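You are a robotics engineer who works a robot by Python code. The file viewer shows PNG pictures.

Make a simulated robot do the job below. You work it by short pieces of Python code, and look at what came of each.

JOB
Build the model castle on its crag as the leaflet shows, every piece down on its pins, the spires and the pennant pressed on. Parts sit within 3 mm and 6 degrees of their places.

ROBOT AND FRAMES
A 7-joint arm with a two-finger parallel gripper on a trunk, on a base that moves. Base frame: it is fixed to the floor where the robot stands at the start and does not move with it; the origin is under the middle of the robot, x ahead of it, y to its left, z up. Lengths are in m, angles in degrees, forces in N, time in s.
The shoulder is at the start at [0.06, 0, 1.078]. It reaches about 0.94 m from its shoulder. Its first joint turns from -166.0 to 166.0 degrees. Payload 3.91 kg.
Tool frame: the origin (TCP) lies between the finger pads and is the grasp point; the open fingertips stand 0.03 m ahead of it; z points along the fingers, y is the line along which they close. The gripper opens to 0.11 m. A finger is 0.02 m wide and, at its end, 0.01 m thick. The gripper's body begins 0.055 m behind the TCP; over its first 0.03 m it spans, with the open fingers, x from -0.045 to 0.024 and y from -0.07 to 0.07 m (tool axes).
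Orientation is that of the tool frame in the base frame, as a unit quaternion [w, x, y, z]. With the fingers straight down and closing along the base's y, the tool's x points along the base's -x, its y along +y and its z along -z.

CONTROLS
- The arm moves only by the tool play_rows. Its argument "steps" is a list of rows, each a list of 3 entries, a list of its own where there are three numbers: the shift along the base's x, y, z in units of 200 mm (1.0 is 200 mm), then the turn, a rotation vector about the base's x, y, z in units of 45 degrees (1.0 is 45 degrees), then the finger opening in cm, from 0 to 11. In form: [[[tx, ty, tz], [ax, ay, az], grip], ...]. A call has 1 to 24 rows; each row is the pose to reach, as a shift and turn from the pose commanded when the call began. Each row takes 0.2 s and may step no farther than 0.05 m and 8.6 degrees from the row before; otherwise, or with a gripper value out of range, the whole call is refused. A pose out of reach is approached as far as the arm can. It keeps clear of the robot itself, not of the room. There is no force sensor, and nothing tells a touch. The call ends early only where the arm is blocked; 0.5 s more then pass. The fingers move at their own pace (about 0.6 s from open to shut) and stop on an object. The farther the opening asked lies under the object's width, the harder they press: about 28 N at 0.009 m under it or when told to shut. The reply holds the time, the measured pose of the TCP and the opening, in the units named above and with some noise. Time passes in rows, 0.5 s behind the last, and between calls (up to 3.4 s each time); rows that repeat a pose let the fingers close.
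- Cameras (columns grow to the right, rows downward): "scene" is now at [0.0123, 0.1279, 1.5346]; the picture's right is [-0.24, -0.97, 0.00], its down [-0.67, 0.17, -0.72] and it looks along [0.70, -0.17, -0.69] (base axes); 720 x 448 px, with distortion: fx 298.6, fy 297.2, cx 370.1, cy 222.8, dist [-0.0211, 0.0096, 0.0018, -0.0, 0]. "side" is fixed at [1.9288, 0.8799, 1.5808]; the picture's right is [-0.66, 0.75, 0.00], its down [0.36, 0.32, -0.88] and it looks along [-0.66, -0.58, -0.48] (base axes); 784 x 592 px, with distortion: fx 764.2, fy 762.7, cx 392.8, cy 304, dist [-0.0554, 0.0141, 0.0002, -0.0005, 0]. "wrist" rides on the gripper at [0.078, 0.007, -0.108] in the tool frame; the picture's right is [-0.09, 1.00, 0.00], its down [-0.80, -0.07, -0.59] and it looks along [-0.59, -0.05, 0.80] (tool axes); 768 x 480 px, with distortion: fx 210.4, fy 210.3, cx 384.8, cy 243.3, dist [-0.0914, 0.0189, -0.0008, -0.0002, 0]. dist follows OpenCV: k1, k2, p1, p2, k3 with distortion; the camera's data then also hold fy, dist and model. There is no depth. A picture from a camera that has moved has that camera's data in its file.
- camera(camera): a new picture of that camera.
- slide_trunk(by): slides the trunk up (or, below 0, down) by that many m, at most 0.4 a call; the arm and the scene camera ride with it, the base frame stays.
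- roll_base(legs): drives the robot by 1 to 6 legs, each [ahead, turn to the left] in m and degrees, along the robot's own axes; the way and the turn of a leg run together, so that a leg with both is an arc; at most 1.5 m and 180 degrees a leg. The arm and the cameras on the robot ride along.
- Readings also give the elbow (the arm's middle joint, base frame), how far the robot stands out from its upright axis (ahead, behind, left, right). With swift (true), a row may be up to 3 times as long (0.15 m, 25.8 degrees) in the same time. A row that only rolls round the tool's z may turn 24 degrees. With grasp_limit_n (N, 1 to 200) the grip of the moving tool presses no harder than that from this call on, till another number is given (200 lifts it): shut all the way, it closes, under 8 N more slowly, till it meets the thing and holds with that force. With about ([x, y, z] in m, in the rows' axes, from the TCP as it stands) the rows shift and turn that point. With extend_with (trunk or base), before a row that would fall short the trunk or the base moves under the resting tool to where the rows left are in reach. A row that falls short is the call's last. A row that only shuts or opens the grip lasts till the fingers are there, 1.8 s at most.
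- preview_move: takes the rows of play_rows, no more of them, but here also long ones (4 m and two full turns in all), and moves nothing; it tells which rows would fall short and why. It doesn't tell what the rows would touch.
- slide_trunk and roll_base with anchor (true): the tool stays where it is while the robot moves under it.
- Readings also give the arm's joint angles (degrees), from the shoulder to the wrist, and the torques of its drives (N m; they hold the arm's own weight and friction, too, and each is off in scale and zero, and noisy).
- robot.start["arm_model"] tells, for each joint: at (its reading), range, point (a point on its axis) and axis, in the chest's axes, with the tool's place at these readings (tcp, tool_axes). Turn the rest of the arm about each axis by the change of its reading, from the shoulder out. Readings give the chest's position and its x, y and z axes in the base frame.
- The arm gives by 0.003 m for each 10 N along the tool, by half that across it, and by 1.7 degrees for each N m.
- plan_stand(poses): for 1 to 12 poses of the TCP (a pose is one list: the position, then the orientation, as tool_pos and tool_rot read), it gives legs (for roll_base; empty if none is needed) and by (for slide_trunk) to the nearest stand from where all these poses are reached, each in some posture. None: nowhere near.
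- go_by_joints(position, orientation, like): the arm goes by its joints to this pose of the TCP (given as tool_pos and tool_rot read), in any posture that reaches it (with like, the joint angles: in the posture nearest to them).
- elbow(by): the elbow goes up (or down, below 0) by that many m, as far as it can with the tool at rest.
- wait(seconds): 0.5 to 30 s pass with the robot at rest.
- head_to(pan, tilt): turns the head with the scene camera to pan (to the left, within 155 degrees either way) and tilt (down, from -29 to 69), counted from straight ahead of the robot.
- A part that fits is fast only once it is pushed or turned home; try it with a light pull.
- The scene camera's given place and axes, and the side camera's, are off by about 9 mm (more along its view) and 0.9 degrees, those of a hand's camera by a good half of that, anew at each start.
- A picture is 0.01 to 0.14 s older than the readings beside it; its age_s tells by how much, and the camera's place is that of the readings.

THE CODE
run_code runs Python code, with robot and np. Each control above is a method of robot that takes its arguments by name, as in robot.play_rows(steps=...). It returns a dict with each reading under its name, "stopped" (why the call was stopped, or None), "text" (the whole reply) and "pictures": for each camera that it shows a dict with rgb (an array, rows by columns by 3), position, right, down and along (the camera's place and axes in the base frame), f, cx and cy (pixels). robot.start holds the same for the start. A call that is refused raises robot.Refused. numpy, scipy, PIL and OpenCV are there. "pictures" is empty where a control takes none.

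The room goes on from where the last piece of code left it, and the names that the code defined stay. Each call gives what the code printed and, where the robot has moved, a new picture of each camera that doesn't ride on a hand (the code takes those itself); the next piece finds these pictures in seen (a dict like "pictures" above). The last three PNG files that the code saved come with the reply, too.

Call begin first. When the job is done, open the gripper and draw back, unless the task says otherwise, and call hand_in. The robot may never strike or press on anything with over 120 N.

Request:
begin()

```text
The code runs in /workdir/runs/start0.
time_s: 0.0
tool_pos: [0.2823, -0.2152, 1.1462]
tool_rot: [-0.001, 0.0, 1.0, 0.001]
width: 0.1101
joint angles: [-3.0, -13.3, -40.4, 123.6, -9.3, 66.9, -32.9]
joint torques: [-0.1, -2.75, 1.8, -8.02, -0.07, 0.04, 0.04]
elbow: [0.0032, -0.0284, 1.4532]
trunk travel left (down, up): [-0.523, 0.087]
robot x, y, heading: [0.0032, -0.0016, 0.1]
stands out: [0.336, 0.25, 0.258, 0.286]
chest position: [0.001, -0.0005, 1.077]
chest axes: [[1.0, 0.0, 0.0], [0.0, 1.0, 0.0], [0.0, 0.0, 1.0]]
head pan, tilt: [-14.0, 43.8]
at 0 s; pictures: scene, side
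```

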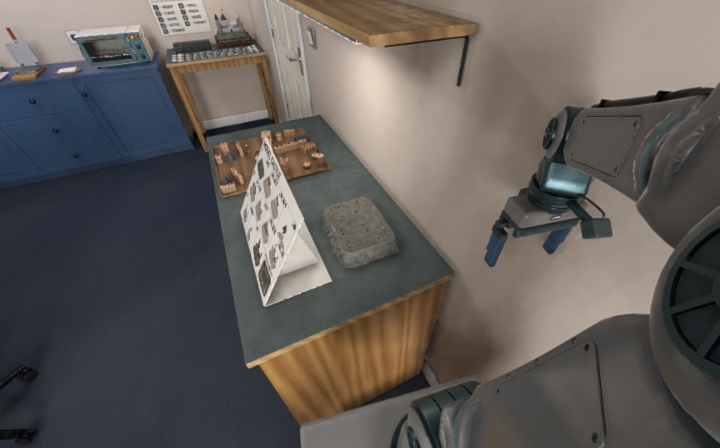

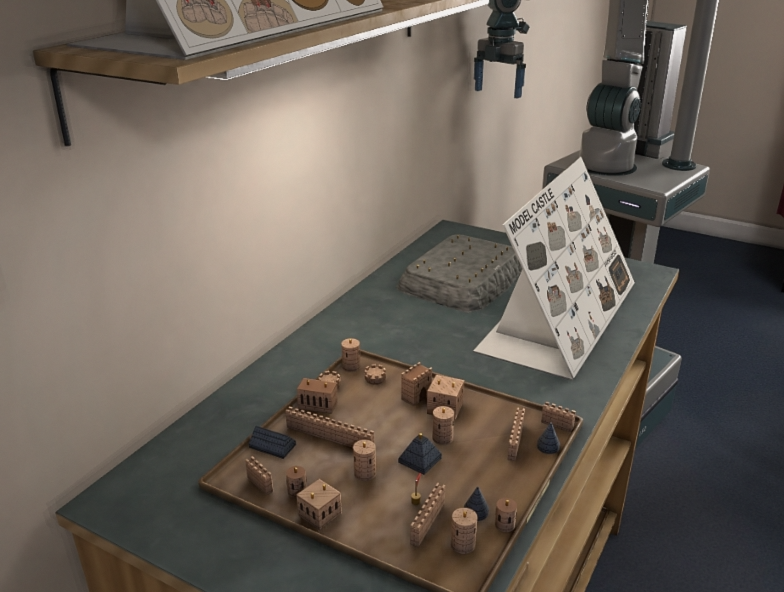

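```python
import numpy as np, cv2, json
from PIL import Image
s=robot.start
for k,v in s.items():
    if k not in('pictures','text'): print(k,v)
for c,p in s['pictures'].items():
    print(c,{k:(v if k!='rgb' else v.shape) for k,v in p.items()})
def save(a,name,scale=1,box=None):
    im=Image.fromarray(a)
    if box: im=im.crop(box)
    if scale!=1: im=im.resize((int(im.width*scale),int(im.height*scale)),Image.LANCZOS)
    im.save(name)
save(s['pictures']['side']['rgb'],'a.png',3,(180,300,620,592))
save(s['pictures']['side']['rgb'],'b.png',4,(390,140,660,390))
save(s['pictures']['scene']['rgb'],'c.png',3,(130,0,480,380))
```

```text
stopped None
time_s 0.0
tool_pos [0.2823, -0.2152, 1.1462]
tool_rot [-0.001, 0.0, 1.0, 0.001]
width 0.1101
joint angles [-3.0, -13.3, -40.4, 123.6, -9.3, 66.9, -32.9]
joint torques [-0.1, -2.75, 1.8, -8.02, -0.07, 0.04, 0.04]
elbow [0.0032, -0.0284, 1.4532]
trunk travel left (down, up) [-0.523, 0.087]
robot x, y, heading [0.0032, -0.0016, 0.1]
stands out [0.336, 0.25, 0.258, 0.286]
chest position [0.001, -0.0005, 1.077]
chest axes [[1.0, 0.0, 0.0], [0.0, 1.0, 0.0], [0.0, 0.0, 1.0]]
head pan, tilt [-14.0, 43.8]
arm_model {'at': [-3.02, -13.3, -40.41, 123.62, -9.33, 66.87, -32.92], 'range': [[-164.0, 164.0], [-84.0, 118.0], [-147.0, 147.0], [2.0, 147.0], [-164.0, 164.0], [-115.0, 115.0], [-172.0, 172.0]], 'point': [[0.06, 0.0, -0.1599], [0.06, 0.0, 0.0001], [0.0338, -0.0014, 0.111], [0.002, -0.0276, 0.3765], [0.0974, -0.0967, 0.3668], [0.2811, -0.2157, 0.2733], [0.2811, -0.2157, 0.2033]], 'axis': [[0.0, 0.0, -1.0], [-0.0528, 0.9986, 0.0], [-0.2297, -0.0122, 0.9732], [0.5898, 0.7937, 0.1491], [0.7719, -0.4998, -0.3929], [0.5435, 0.8394, 0.0], [-0.0001, 0.0001, -1.0]], 'slides': [False, False, False, False, False, False, False], 'tcp': [0.2811,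 -0.2156, 0.0683], 'tool_axes': [[-1.0, 0.0, 0.0001], [0.0, 1.0, 0.0001], [-0.0001, 0.0001, -1.0]]}
scene {'position': array([0.0123, 0.1279, 1.5346]), 'right': array([-0.2414, -0.9704,  0.    ]), 'down': array([-0.6713,  0.167 , -0.7222]), 'along': array([ 0.7008, -0.1744, -0.6917]), 'f': 298.6, 'cx': 370.1, 'cy': 222.8, 'fy': 297.2, 'dist': array([-0.0211,  0.0096,  0.0018, -0.    ,  0.    ]), 'model': 'radial', 'age_s': 0.097, 'rgb': (448, 720, 3)}
wrist {'position': array([ 0.2015, -0.208 ,  1.2551]), 'right': array([ 0.0871,  0.9962, -0.001 ]), 'down': array([ 0.8017, -0.0695,  0.5937]), 'along': array([ 0.5913, -0.0526, -0.8047]), 'f': 210.4, 'cx': 384.8, 'cy': 243.3, 'fy': 210.3, 'dist': array([-0.0914,  0.0189, -0.0008, -0.0002,  0.    ]), 'model': 'radial', 'age_s': 0.101, 'rgb': (480, 768, 3)}
side {'position': array([1.9288, 0.8799, 1.5808]), 'right': array([-0.6597,  0.7516,  0.    ]), 'down': array([ 0.3611,  0.3169, -0.877 ]), 'along': array([-0.6592, -0.5785, -0.4804]), 'f': 764.2, 'cx': 392.8, 'cy': 304.0, 'fy': 762.7, 'dist': array([-0.0554,  0.0141,  0.0002, -0.0005,  0.    ]), 'model': 'radial', 'age_s': 0.098, 'rgb': (592, 784, 3)}
at 0 s; pictures: a.png, b.png, c.png
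```

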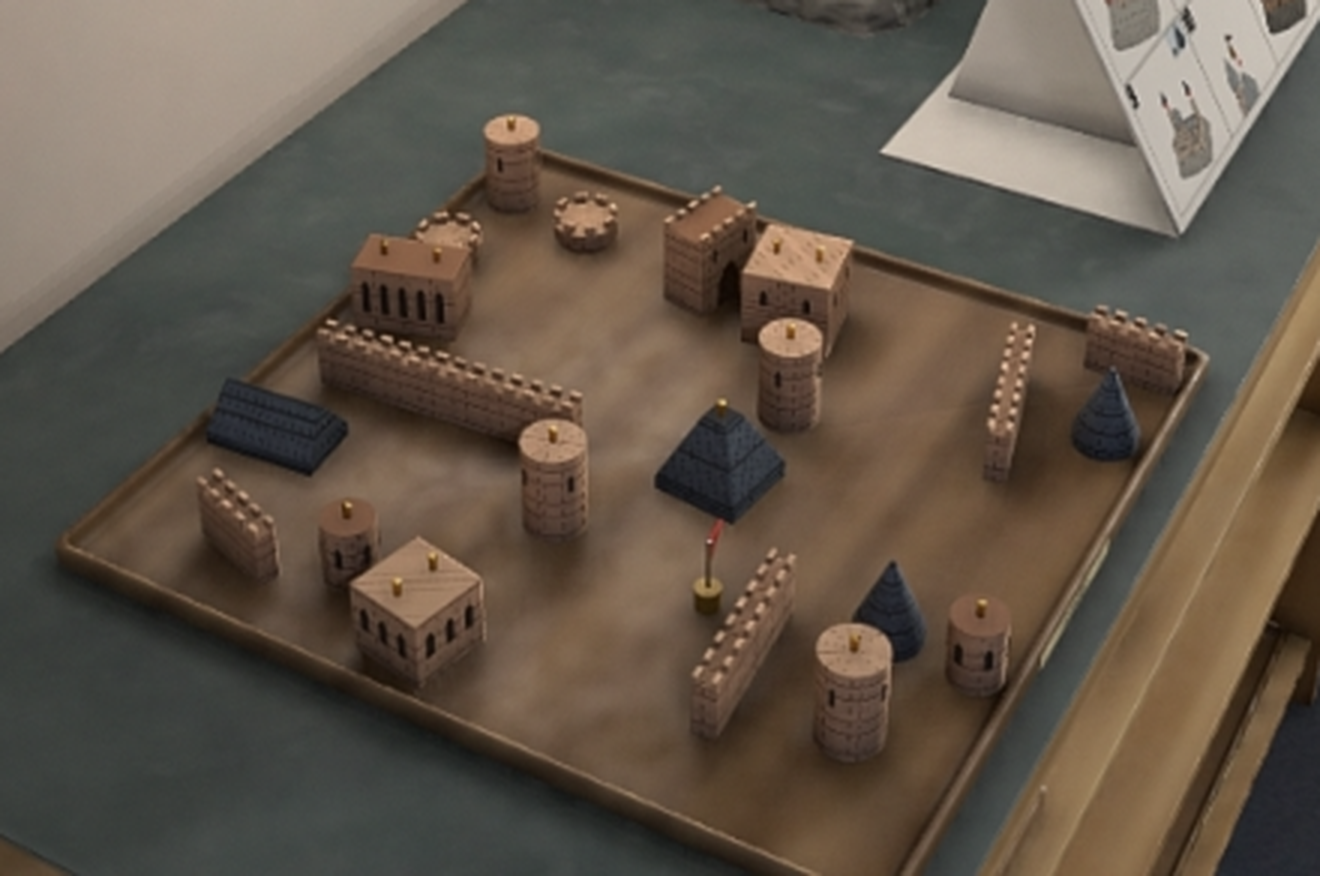

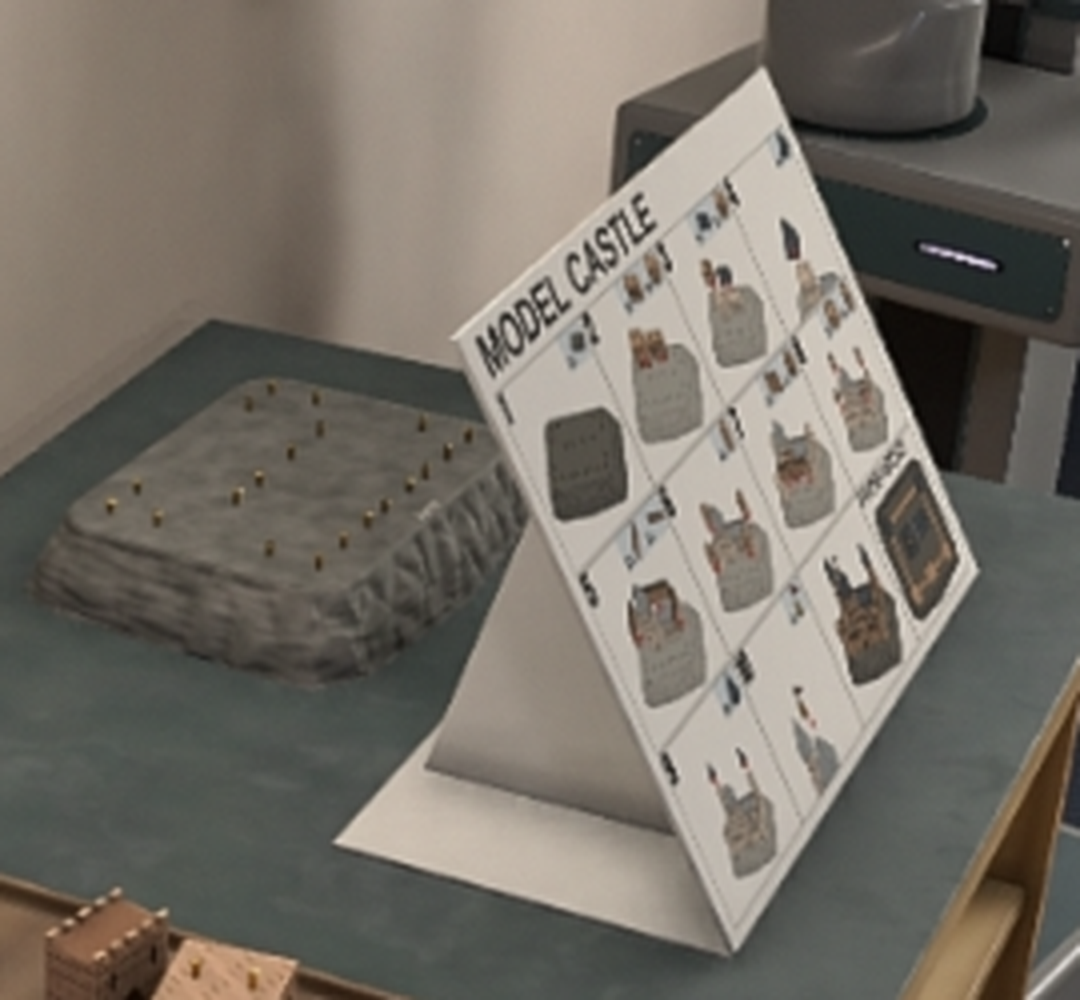

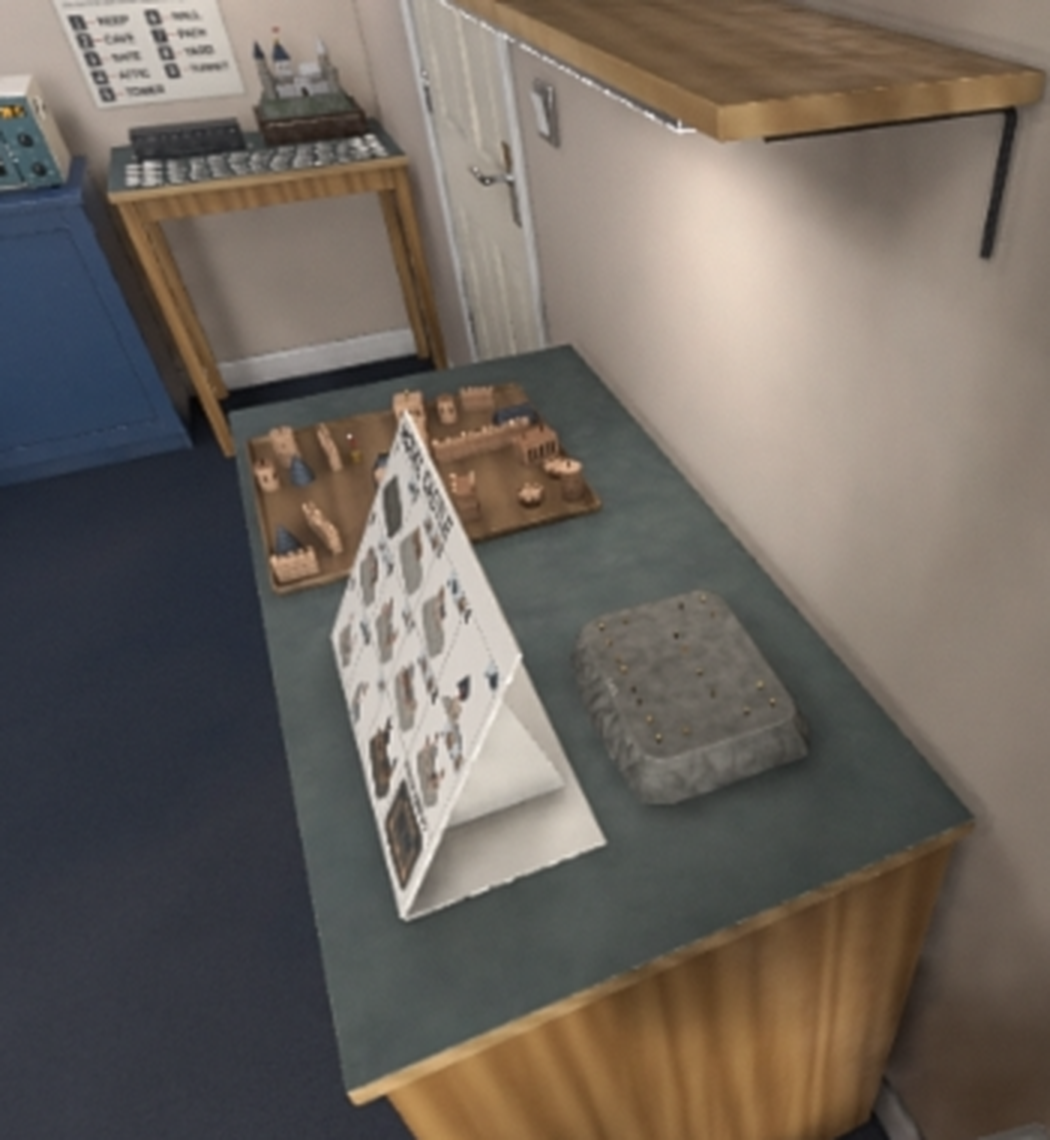

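```python
from scipy.spatial.transform import Rotation as Rot
def Kof(p): return np.array([[p['f'],0,p['cx']],[0,p.get('fy',p['f']),p['cy']],[0,0,1.]])
def Rof(p):
    R=np.array([p['right'],p['down'],p['along']],float).T
    u,_,vt=np.linalg.svd(R); return u@vt
def ray(p,uv):
    n=cv2.undistortPointsIter(np.array(uv,float).reshape(-1,1,2),Kof(p),np.array(p['dist'],float),None,None,(3,100,1e-10)).reshape(-1,2)
    d=np.c_[n,np.ones(len(n))]@Rof(p).T
    d/=np.linalg.norm(d,axis=1)[:,None]
    return d if np.ndim(uv)>1 else d[0]
def proj(p,X):
    X2=np.atleast_2d(np.array(X,float))
    c=(X2-p['position'])@Rof(p)
    uv,_=cv2.projectPoints(c.reshape(-1,1,3),np.zeros(3),np.zeros(3),Kof(p),np.array(p['dist'],float))
    uv=uv.reshape(-1,2)
    return uv if np.ndim(X)>1 else uv[0]
def onz(p,uv,z):
    d=ray(p,uv); o=np.array(p['position'])
    t=(z-o[2])/d[...,2]
    return o+d*np.asarray(t)[...,None]
def tri(obs):
    A=np.zeros((3,3));b=np.zeros(3);L=[]
    for p,uv in obs:
        d=ray(p,uv);M=np.eye(3)-np.outer(d,d);A+=M;b+=M@p['position'];L.append((M,p['position']))
    X=np.linalg.solve(A,b)
    return X,[round(float(np.linalg.norm(M@(X-o))),4) for M,o in L]
np.set_printoptions(precision=4,suppress=True,linewidth=160)
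sc=s['pictures']['scene'];sd=s['pictures']['side']
for n,a,b in [('tbl near wall',(454,273),(443,220)),('tbl near free',(246,364),(679,269)),('tbl far wall',(320,115),(56,514)),('leaf top near',(304,219),(581,157)),('leaf top far',(265,137),(503,224)),('leaf bot near',(265,306),(635,283)),('tray c1',(221,196),(582,418)),('tray c2',(330,168),(360,350))]:
    print(n,*tri([(sc,a),(sd,b)]))
```

```text
tbl near wall [ 0.464  -0.2354  0.8246] [0.0024, 0.0024]
tbl near free [0.341  0.3446 0.8247] [0.004, 0.004]
tbl far wall [1.6523 0.0103 0.8203] [0.0025, 0.0025]
leaf top near [0.5098 0.1555 1.0879] [0.0028, 0.0028]
leaf top far [0.9219 0.24   1.0876] [0.0005, 0.0005]
leaf bot near [0.4818 0.3023 0.8295] [0.0052, 0.0052]
tray c1 [0.9953 0.4607 0.8374] [0.0016, 0.0016]
tray c2 [1.0754 0.0418 0.8361] [0.0085, 0.0085]
at 0 s; pictures: none, as the robot has not moved
```

```python
import time,datetime
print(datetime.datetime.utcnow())
ims=[]
for pan,tilt in [(40,45),(100,45),(-14,10),(0,69)]:
    r=robot.head_to(pan=pan,tilt=tilt)
    p=robot.camera(camera='scene')['pictures']['scene']
    ims.append(p)
print(r['text'])
save(np.vstack([np.hstack([ims[0]['rgb'],ims[1]['rgb']]),np.hstack([ims[2]['rgb'],ims[3]['rgb']])]),'a.png')
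look0=ims
w=robot.camera(camera='wrist')['pictures']['wrist']
save(w['rgb'],'b.png',1.5)
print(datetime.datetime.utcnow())
```

```text
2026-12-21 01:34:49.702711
time_s: 7.3
tool_pos: [0.2823, -0.2152, 1.1462]
tool_rot: [-0.001, 0.0, 1.0, 0.001]
width: 0.1101
joint angles: [-3.0, -13.3, -40.4, 123.6, -9.3, 66.9, -32.9]
joint torques: [-0.31, -2.73, 1.5, -7.97, -0.08, 0.03, 0.0]
elbow: [0.0032, -0.0284, 1.4532]
trunk travel left (down, up): [-0.523, 0.087]
robot x, y, heading: [0.0032, -0.0016, 0.1]
stands out: [0.336, 0.25, 0.258, 0.286]
chest position: [0.001, -0.0005, 1.077]
chest axes: [[1.0, 0.0, 0.0], [0.0, 1.0, 0.0], [0.0, 0.0, 1.0]]
head pan, tilt: [-0.1, 68.6]
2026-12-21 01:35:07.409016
at 7 s; pictures: scene, side, a.png, b.png
```

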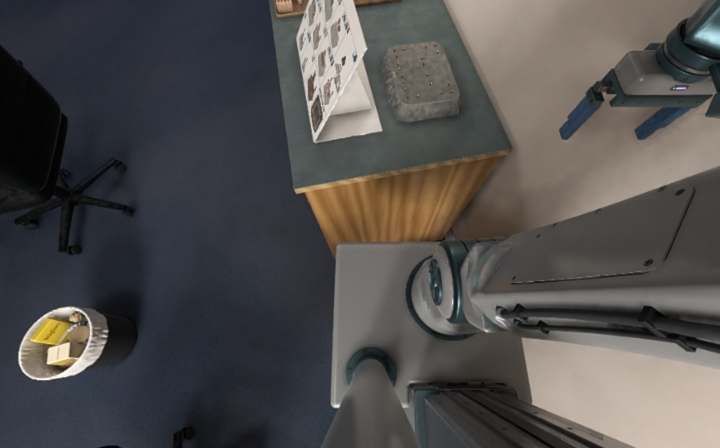

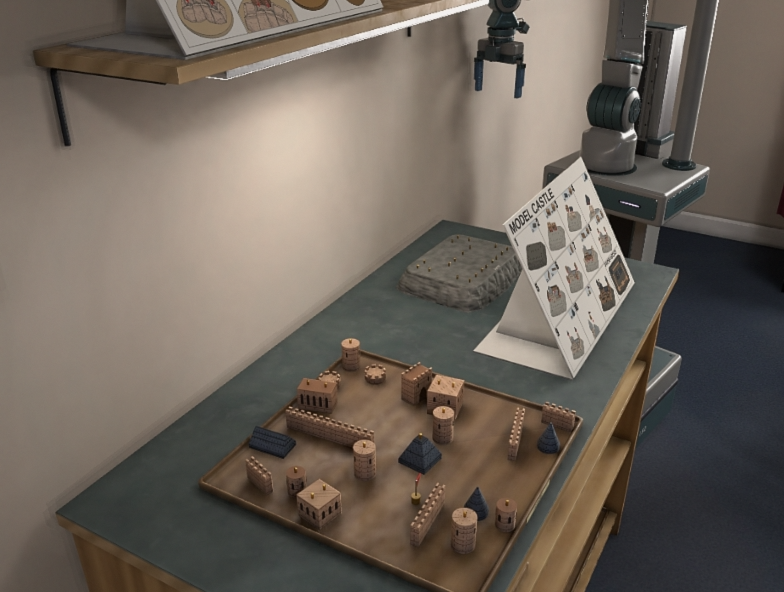

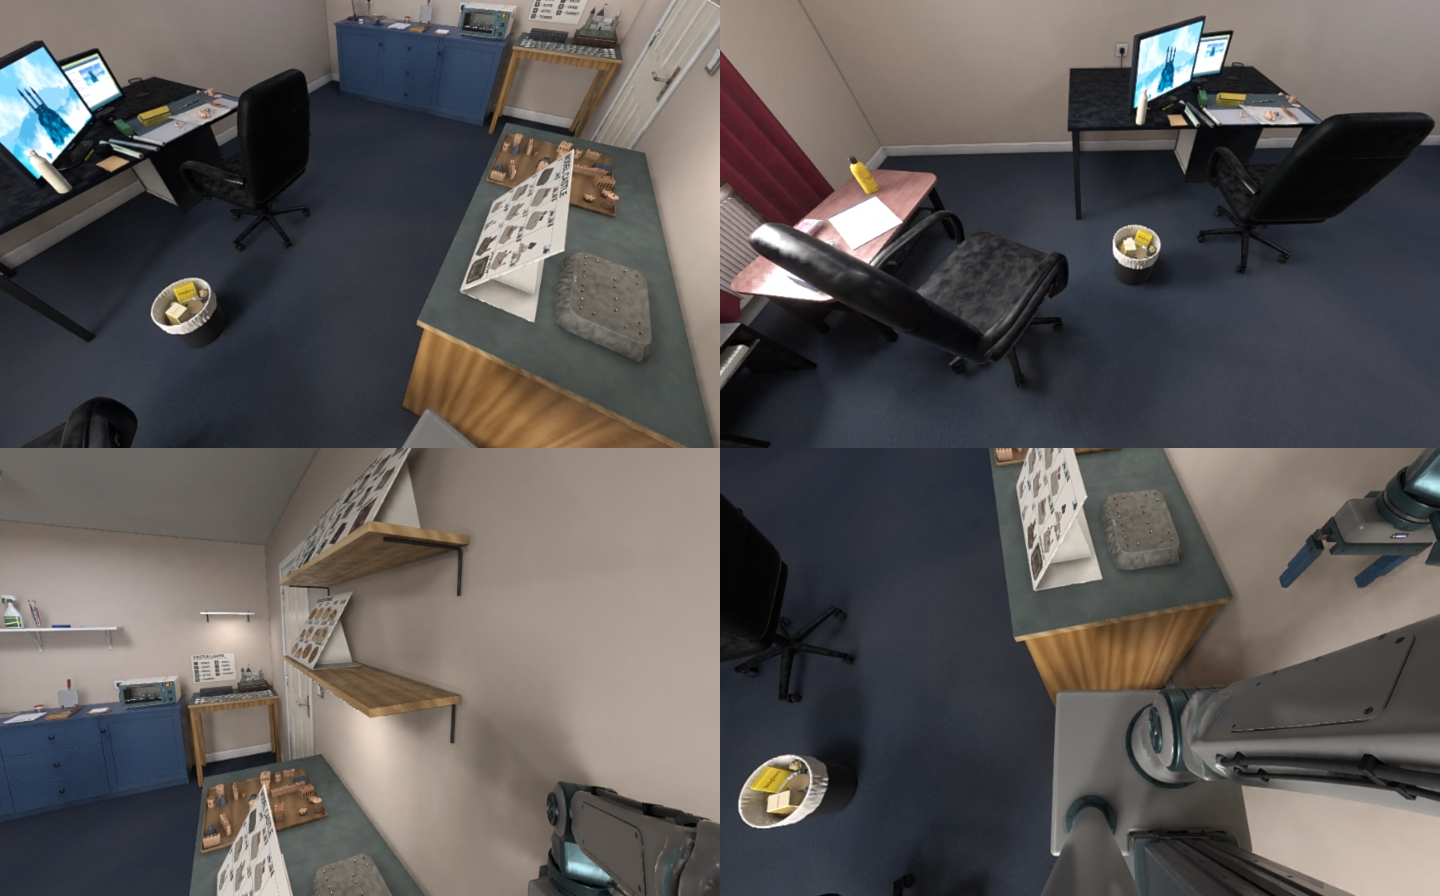

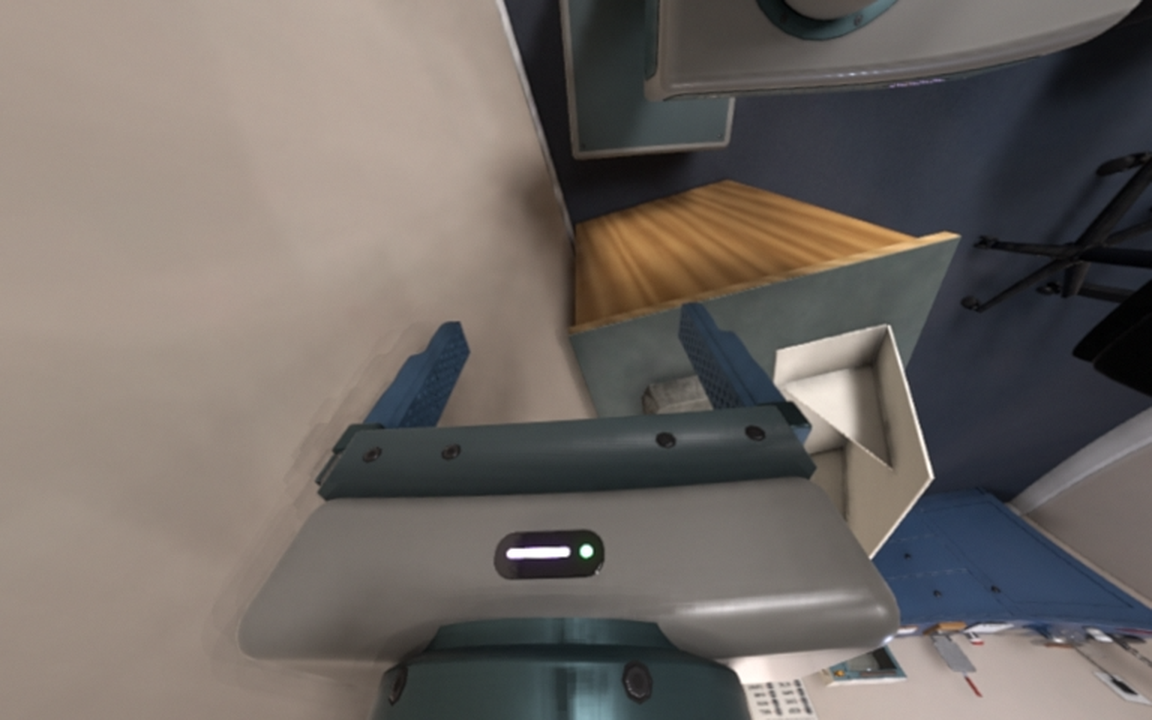

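```python
O=np.array([0.464,-0.2354,0]);U=np.array([0.979,0.2025,0]);U/=np.linalg.norm(U);V=np.array([-U[1],U[0],0])
def T(X): X=np.array(X,float); return np.stack([(X-O)@U,(X-O)@V,X[...,2]],-1)
def W(u,v,z): return O+u*U+v*V+np.array([0,0,z])
print('robot',T([0,0,0]),'tool',T(s['tool_pos']))
save(w['rgb'],'a.png',4,(300,0,560,240))
for uv in [(338,0),(381,150),(384,152),(485,120)]: print('floor',uv,onz(w,uv,0),T(onz(w,uv,0)))
for z in (0.2,0.3,0.4):
  print(z,[onz(w,uv,z) for uv in [(383,105),(485,98)]])
p=look0[0]
for n,uv in [('chair',(307,213)),('chair',(288,245)),('chair',(239,247)),('bin',(205,345)),('cab',(490,127)),('cab',(340,92))]: print(n,onz(p,uv,0),T(onz(p,uv,0)))
p=look0[1]
for n,uv in [('chair2',(300,385)),('chair2',(340,323)),('chair2',(237,372)),('bin',(415,284))]: print(n,onz(p,uv,0),T(onz(p,uv,0)))
p=look0[2]
for n,a,b in [('shelf far front bot',(285,662-448),(178,84)),('shelf far front top',(285,657-448),(178,67))]: print(n,T(tri([(p,a),(sd,b)])[0]),tri([(p,a),(sd,b)])[1])
def onplane(p,uv,n,d):
    r=ray(p,uv);o=p['position'];t=(d-o@n)/(r@n);return o+r*np.asarray(t)[...,None]
print('shelf near wall top', T(onplane(sc,(478,24),V,O@V)),T(onplane(p,(461,695-448),V,O@V)), T(onplane(sd,(35,50),V,O@V)))
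for z in (1.36,1.38,1.40): print(T(onz(sc,(370,35),z)),T(onz(sd,(178,67),z)))
```

```text
robot [-0.4067  0.3245  0.    ] tool [-0.1738  0.0566  1.1462]
floor (338, 0) [-0.1656 -0.3755  0.    ] [-0.6449 -0.0097  0.    ]
floor (381, 150) [ 0.4684 -0.2542  0.    ] [ 0.0005 -0.0193  0.    ]
floor (384, 152) [ 0.4808 -0.2383  0.    ] [ 0.0159 -0.0062  0.    ]
floor (485, 120) [0.3527 0.3166 0.    ] [0.0028 0.5631 0.    ]
0.2 [array([ 0.2392, -0.2201,  0.2   ]), array([0.2415, 0.2198, 0.2   ])]
0.3 [array([ 0.2356, -0.2189,  0.3   ]), array([0.2377, 0.1793, 0.3   ])]
0.4 [array([ 0.2321, -0.2178,  0.4   ]), array([0.2339, 0.1387, 0.4   ])]
chair [0.939  1.6216 0.    ] [0.8413 1.7223 0.    ]
chair [0.644  1.4797 0.    ] [0.5237 1.6431 0.    ]
chair [0.4198 1.7191 0.    ] [0.3526 1.923  0.    ]
bin [-0.0701  1.2696  0.    ] [-0.2182  1.582   0.    ]
cab [3.1214 1.1461 0.    ] [2.8821 0.8146 0.    ]
cab [2.7693 3.0541 0.    ] [2.9239 2.7543 0.    ]
chair2 [-0.4939  0.6221  0.    ] [-0.7643  1.0338  0.    ]
chair2 [-0.3831  0.9571  0.    ] [-0.588   1.3393  0.    ]
chair2 [-0.8147  0.6241  0.    ] [-1.0781  1.1007  0.    ]
bin [0.0013 1.2773 0.    ] [-0.1467  1.5751  0.    ]
shelf far front bot [1.064  0.1972 1.3971] [0.0035, 0.0035]
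shelf far front top [1.0626 0.1975 1.4178] [0.0002, 0.0002]
shelf near wall top [ 0.1156 -0.      1.4276] [0.1132 0.     1.4343] [ 1.0863 -0.      1.4236]
[0.4259 0.0658 1.36  ] [ 0.8498 -0.0155  1.36  ]
[0.3348 0.1095 1.38  ] [0.9232 0.058  1.38  ]
[0.2438 0.1532 1.4   ] [0.9966 0.1314 1.4   ]
at 7 s; pictures: a.png
```

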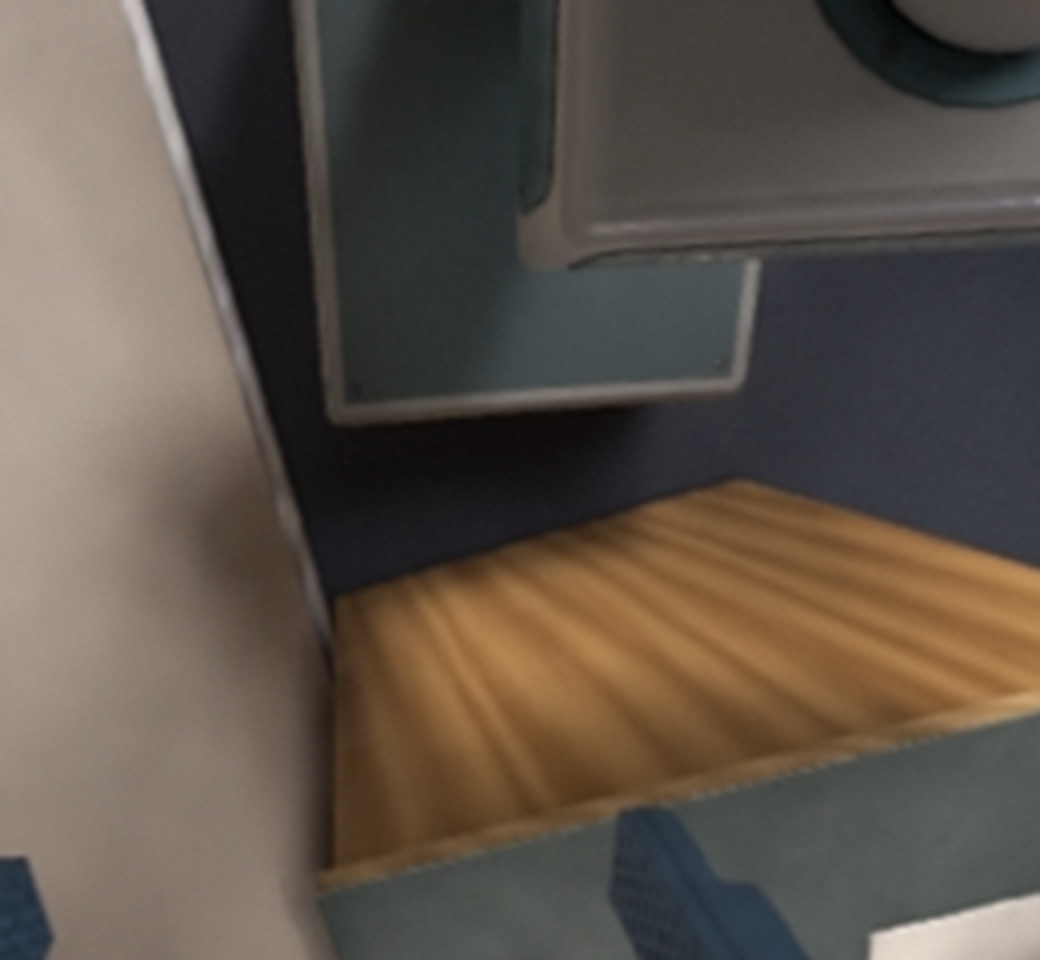

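```python
def q2R(q): return Rot.from_quat([q[1],q[2],q[3],q[0]])
def R2q(R): q=R.as_quat(); return [float(q[3]),float(q[0]),float(q[1]),float(q[2])]
R0=q2R([0,0,1,0])
def Rdown(psi,tilt=0): return Rot.from_euler('z',psi,degrees=True)*R0*Rot.from_euler('y',tilt,degrees=True)
class St: pass
S=St(); S.r=r; S.grip=11.0; S.p=np.array(r['tool_pos']); S.R=q2R(r['tool_rot'])
def upd(r,sync=True):
    S.r=r
    if sync: S.p=np.array(r['tool_pos']); S.R=q2R(r['tool_rot'])
    return r
def st(r=None):
    r=r or S.r
    R=q2R(r['tool_rot']); e=(R*R0.inv()).as_euler('ZYX',degrees=True)
    print('t',r['time_s'],'pos',r['tool_pos'],'T',T(r['tool_pos']),'ypr',e.round(2),'w',r['width'],'j',r['joint angles'],'elb',T(r['elbow']).round(3),'stop',r['stopped'])
def mkrows(p,R,grip,step,astep,hold=0):
    dp=np.array(p)-S.p; rv=(R*S.R.inv()).as_rotvec(degrees=True)
    n=max(1,int(np.ceil(max(np.linalg.norm(dp)/step,np.linalg.norm(rv)/astep)-1e-9)))
    return dp,rv,n
def move(p=None,R=None,grip=None,step=0.03,astep=7.5,hold=0,**kw):
    p=S.p.copy() if p is None else np.array(p,float); R=S.R if R is None else R
    if grip is not None: S.grip=grip
    while True:
        dp,rv,n=mkrows(p,R,S.grip,step,astep)
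        m=min(n,24-hold)
        rows=[[list(dp*k/n/0.2),list(rv*k/n/45),float(S.grip)] for k in range(1,m+1)]
        if m==n: rows+= [rows[-1]]*hold
        r=robot.play_rows(steps=rows,**kw); S.r=r
        S.p=S.p+dp*m/n; S.R=Rot.from_rotvec(rv*m/n,degrees=True)*S.R
        if r['stopped']:
            print('STOPPED',r['stopped']); upd(r); return r
        if m==n: return r
def cam(c='wrist'):
    r=robot.camera(camera=c); p=r['pictures'][c]
    if 'tool_pos' in r: p['tp']=np.array(r['tool_pos']);p['tq']=np.array(r['tool_rot']);p['w']=r['width'];p['j']=r['joint angles']
    return p
r=move([0.29,-0.05,1.2],Rdown(0)); print(r['text']); st()
ims=[]
for pan,tilt in [(155,50),(-155,50)]:
    r=robot.head_to(pan=pan,tilt=tilt); ims.append(cam('scene'))
save(np.hstack([ims[0]['rgb'],ims[1]['rgb']]),'a.png'); look1=ims
print(ims[0].keys())
```

```text
time_s: 9.0
tool_pos: [0.2896, -0.0504, 1.1964]
tool_rot: [-0.001, 0.0, 1.0, 0.0]
width: 0.1101
joint angles: [-7.0, -24.2, -13.1, 125.9, -5.6, 77.8, -3.7]
joint torques: [-0.22, -1.29, 0.86, -8.27, 0.03, 0.08, 0.02]
elbow: [-0.0589, -0.0236, 1.439]
joints allow a turn about the tool's z of: [130.0, -240.0]
trunk travel left (down, up): [-0.523, 0.087]
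robot x, y, heading: [0.0032, -0.0016, 0.1]
stands out: [0.334, 0.25, 0.258, 0.258]
chest position: [0.001, -0.0006, 1.0769]
chest axes: [[1.0, 0.0, 0.0], [0.0, 1.0, 0.0001], [0.0, -0.0001, 1.0]]
head pan, tilt: [-0.1, 68.6]
t 9.0 pos [0.2896, -0.0504, 1.1964] T [-0.1333  0.2165  1.1964] ypr [0.   0.11 0.  ] w 0.1101 j [-7.0, -24.2, -13.1, 125.9, -5.6, 77.8, -3.7] elb [-0.469  0.313  1.439] stop None
dict_keys(['position', 'right', 'down', 'along', 'f', 'cx', 'cy', 'fy', 'dist', 'model', 'age_s', 'rgb'])
at 16 s; pictures: scene, side, a.png
```

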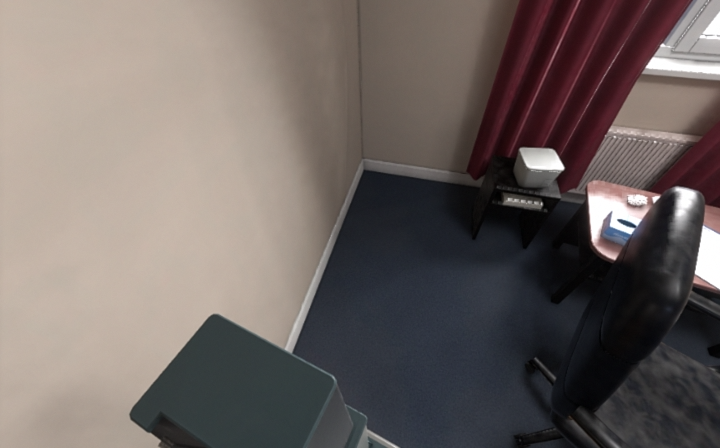

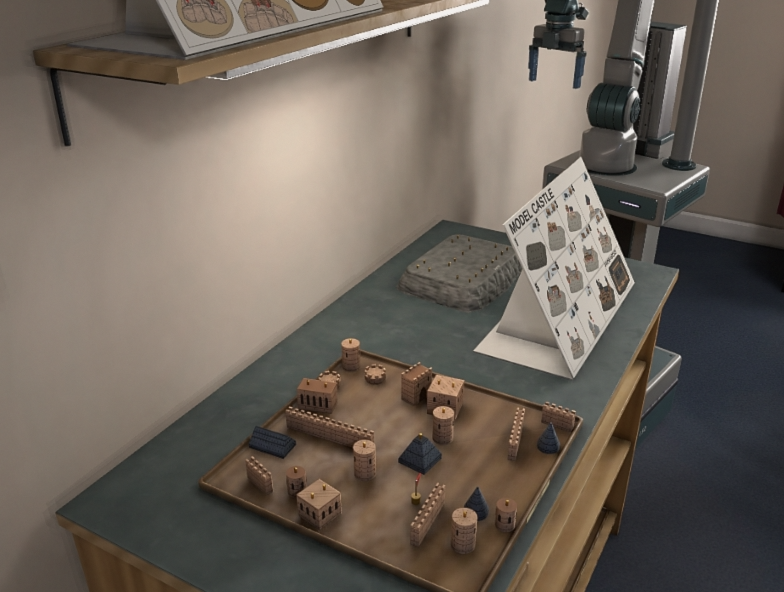

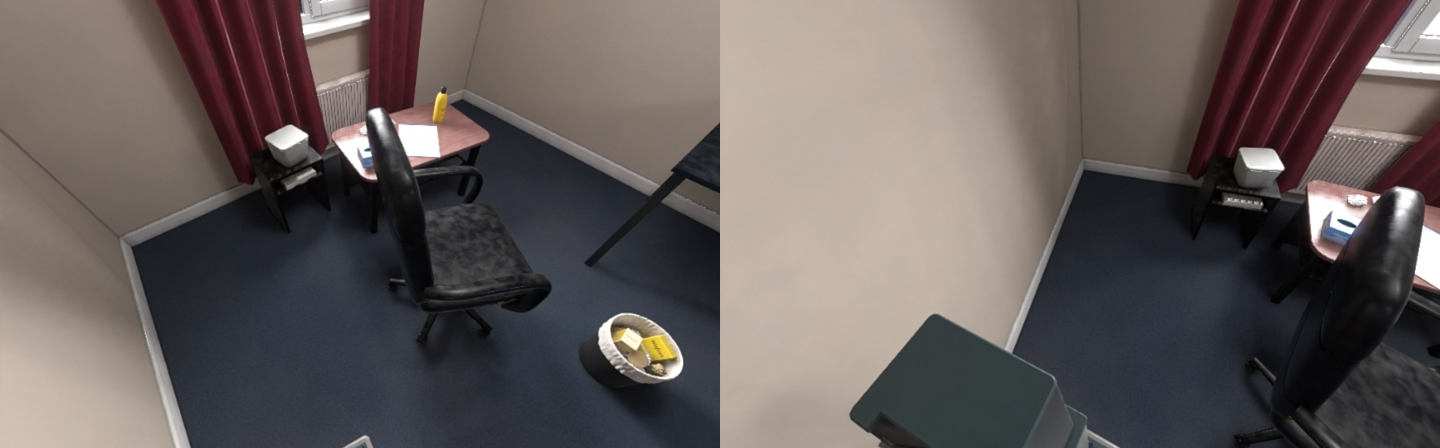

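```python
p=look1[0]
for n,uv,z in [('leg',(420,340),0),('leg',(392,285),0),('seat rear',(420,303),0.48),('arm front',(550,285),0.6),('top far',(375,110),1.1),('top near',(400,225),1.05),('top near',(400,225),0.9),('corner',(122,243),0),('skirt',(185,440),0)]: print(n,T(onz(p,uv,z)))
p=look0[1]
for n,uv,z in [('top',(30,240),1.1),('top',(80,232),1.1),('seat rear',(270,360),0.5),('arm front',(345,280),0.6)]: print(n,T(onz(p,uv,z)))
p=look1[1]
for n,uv,z in [('top',(685,190),1.1),('bot',(555,400),0.5),('leg',(520,440),0),('leg',(530,365),0)]: print(n,T(onz(p,uv,z)))
p=look0[0]
for n,uv,z in [('top',(305,75),1.1),('top',(240,100),1.1),('bot',(310,165),0.5),('bot',(255,210),0.5)]: print(n,T(onz(p,uv,z)))
TH0=np.degrees(np.arctan2(U[1],U[0]))
def basepose(r=None):
    r=r or S.r; x,y,h=r['robot x, y, heading']; t=T([x,y,0]); return np.array([t[0],t[1],h-TH0])
foot=np.array([(x,y) for x in np.linspace(-.25,.25,21) for y in(-.222,.222)]+[(x,y) for x in(-.25,.25) for y in np.linspace(-.222,.222,21)]+[(x,y) for x in np.linspace(-.1,.1,5) for y in(-.258,.258)])
def simlegs(b,legs):
    b=np.array(b,float);out=[]
    for d,a in legs:
        cl={'wall':9,'table':9,'chair':9}
        for k in range(50):
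            b[2]+=a/100;b[0]+=d/50*np.cos(np.radians(b[2]));b[1]+=d/50*np.sin(np.radians(b[2]));b[2]+=a/100
            c,s_=np.cos(np.radians(b[2])),np.sin(np.radians(b[2]))
            P=foot@np.array([[c,s_],[-s_,c]])+b[:2]
            cl['wall']=min(cl['wall'],P[:,1].min()+0.005)
            dx=np.maximum(np.maximum(-P[:,0],P[:,0]-1.215),0);dy=np.maximum(P[:,1]-0.6,0)
            cl['table']=min(cl['table'],np.hypot(dx,dy).min())
            dx=np.maximum(P[:,0]+0.66,0);dy=np.maximum(0.88-P[:,1],0)
            cl['chair']=min(cl['chair'],np.hypot(dx,dy).min())
        print((d,a),b.round(3),{k:round(v,3) for k,v in cl.items()})
    return b
print(basepose())
simlegs(basepose(),[(-0.2,0),(0,62),(0.72,0),(0,-50),(0.4,0)])
```

```text
leg [-0.773   1.0439  0.    ]
leg [-1.0947  1.129   0.    ]
seat rear [-0.793   0.9784  0.48  ]
arm front [-0.538   1.3323  0.6   ]
top far [-1.1183  1.008   1.1   ]
top near [-0.7946  0.8238  1.05  ]
top near [-0.8816  0.914   0.9   ]
corner [-2.3591 -0.0517  0.    ]
skirt [-1.0603 -0.0176  0.    ]
top [-1.1023  0.9837  1.1   ]
top [-1.0186  1.0022  1.1   ]
seat rear [-0.7722  0.9653  0.5   ]
arm front [-0.5215  1.2099  0.6   ]
top [-1.1234  0.9963  1.1   ]
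bot [-0.8236  0.9679  0.5   ]
leg [-0.7759  1.0489  0.    ]
leg [-1.0926  1.1174  0.    ]
top [0.643  1.3824 1.1   ]
top [0.3327 1.4321 1.1   ]
bot [0.8007 1.5774 0.5   ]
bot [0.3375 1.5822 0.5   ]
[ -0.4039   0.3223 -11.5865]
(-0.2, 0) [ -0.6     0.362 -11.586] {'wall': np.float64(0.055), 'table': np.float64(0.118), 'chair': np.float64(0.245)}
(0, 62) [-0.6    0.362 50.414] {'wall': np.float64(0.033), 'table': np.float64(0.265), 'chair': np.float64(0.19)}
(0.72, 0) [-0.141  0.917 50.414] {'wall': np.float64(0.044), 'table': np.float64(0.053), 'chair': np.float64(0.118)}
(0, -50) [-0.141  0.917  0.414] {'wall': np.float64(0.588), 'table': np.float64(0.071), 'chair': np.float64(0.185)}
(0.4, 0) [0.259 0.92  0.414] {'wall': np.float64(0.664), 'table': np.float64(0.06), 'chair': np.float64(0.275)}
at 16 s; pictures: none, as the robot has not moved
```

```python
def drive(legs,**kw):
    r=robot.roll_base(legs=[[float(a),float(b)] for a,b in legs],**kw); upd(r)
    print('base',basepose().round(4),'stop',r['stopped'],'t',r['time_s']); return r
robot.head_to(pan=0,tilt=60)
t0=time.time()
r=drive([(-0.22,0)]); print(r['text'])
r=drive([(0,65)])
print(time.time()-t0)
```

```text
base [ -0.6222   0.3689 -11.7865] stop None t 21.1
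time_s: 21.1
tool_pos: [0.0683, -0.0499, 1.1968]
tool_rot: [-0.001, -0.001, 1.0, 0.001]
width: 0.1101
joint angles: [-7.1, -24.2, -13.2, 125.9, -5.5, 77.7, -3.9]
joint torques: [-0.16, -0.76, 0.86, -8.61, -0.03, 0.05, 0.04]
elbow: [-0.2768, -0.0242, 1.44]
trunk travel left (down, up): [-0.523, 0.087]
robot x, y, heading: [-0.22, -0.0002, -0.1]
stands out: [0.334, 0.25, 0.258, 0.258]
chest position: [-0.2199, -0.0006, 1.0785]
chest axes: [[1.0, 0.0019, 0.0003], [-0.0019, 1.0, -0.0001], [-0.0003, 0.0001, 1.0]]
head pan, tilt: [-0.1, 59.9]
base [-0.6178  0.3706 54.9135] stop None t 24.2
1.6012849807739258
at 24 s; pictures: scene, side
```

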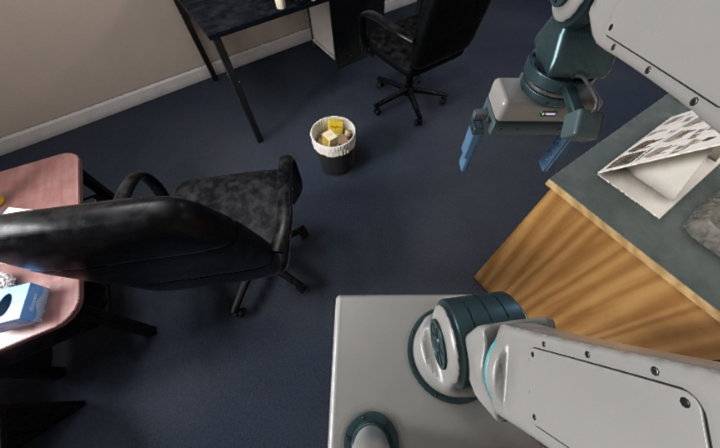

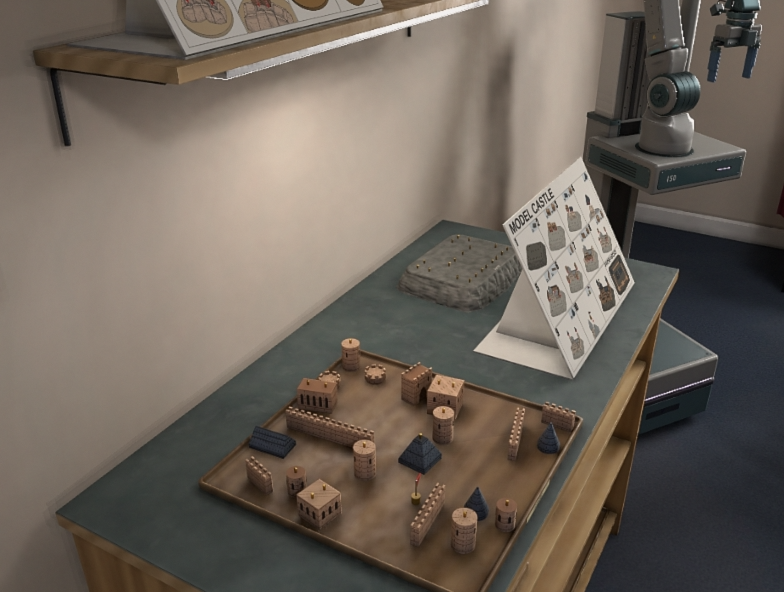

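```python
simlegs(basepose(),[(0.75,0),(0,-55),(0.5,0)])
r=drive([(0.75,0)])
r=drive([(0,-basepose()[2])])
r=drive([(0.5,0)])
ims=[]
for pan,tilt in [(-90,40),(-70,-5)]:
    r=robot.head_to(pan=pan,tilt=tilt); ims.append(cam('scene'))
save(ims[0]['rgb'],'a.png',2);save(ims[1]['rgb'],'b.png',2)
```

```text
(0.75, 0) [-0.187  0.984 54.914] {'wall': np.float64(0.056), 'table': np.float64(0.116), 'chair': np.float64(0.069)}
(0, -55) [-0.187  0.984 -0.086] {'wall': np.float64(0.655), 'table': np.float64(0.151), 'chair': np.float64(0.139)}
(0.5, 0) [ 0.313  0.984 -0.086] {'wall': np.float64(0.73), 'table': np.float64(0.125), 'chair': np.float64(0.233)}
base [-0.1935  0.9661 54.2135] stop None t 28.2
base [-0.1946  0.9665  0.6135] stop None t 31.1
base [0.3037 0.9722 0.5135] stop None t 34.1
at 38 s; pictures: scene, side, a.png, b.png
```

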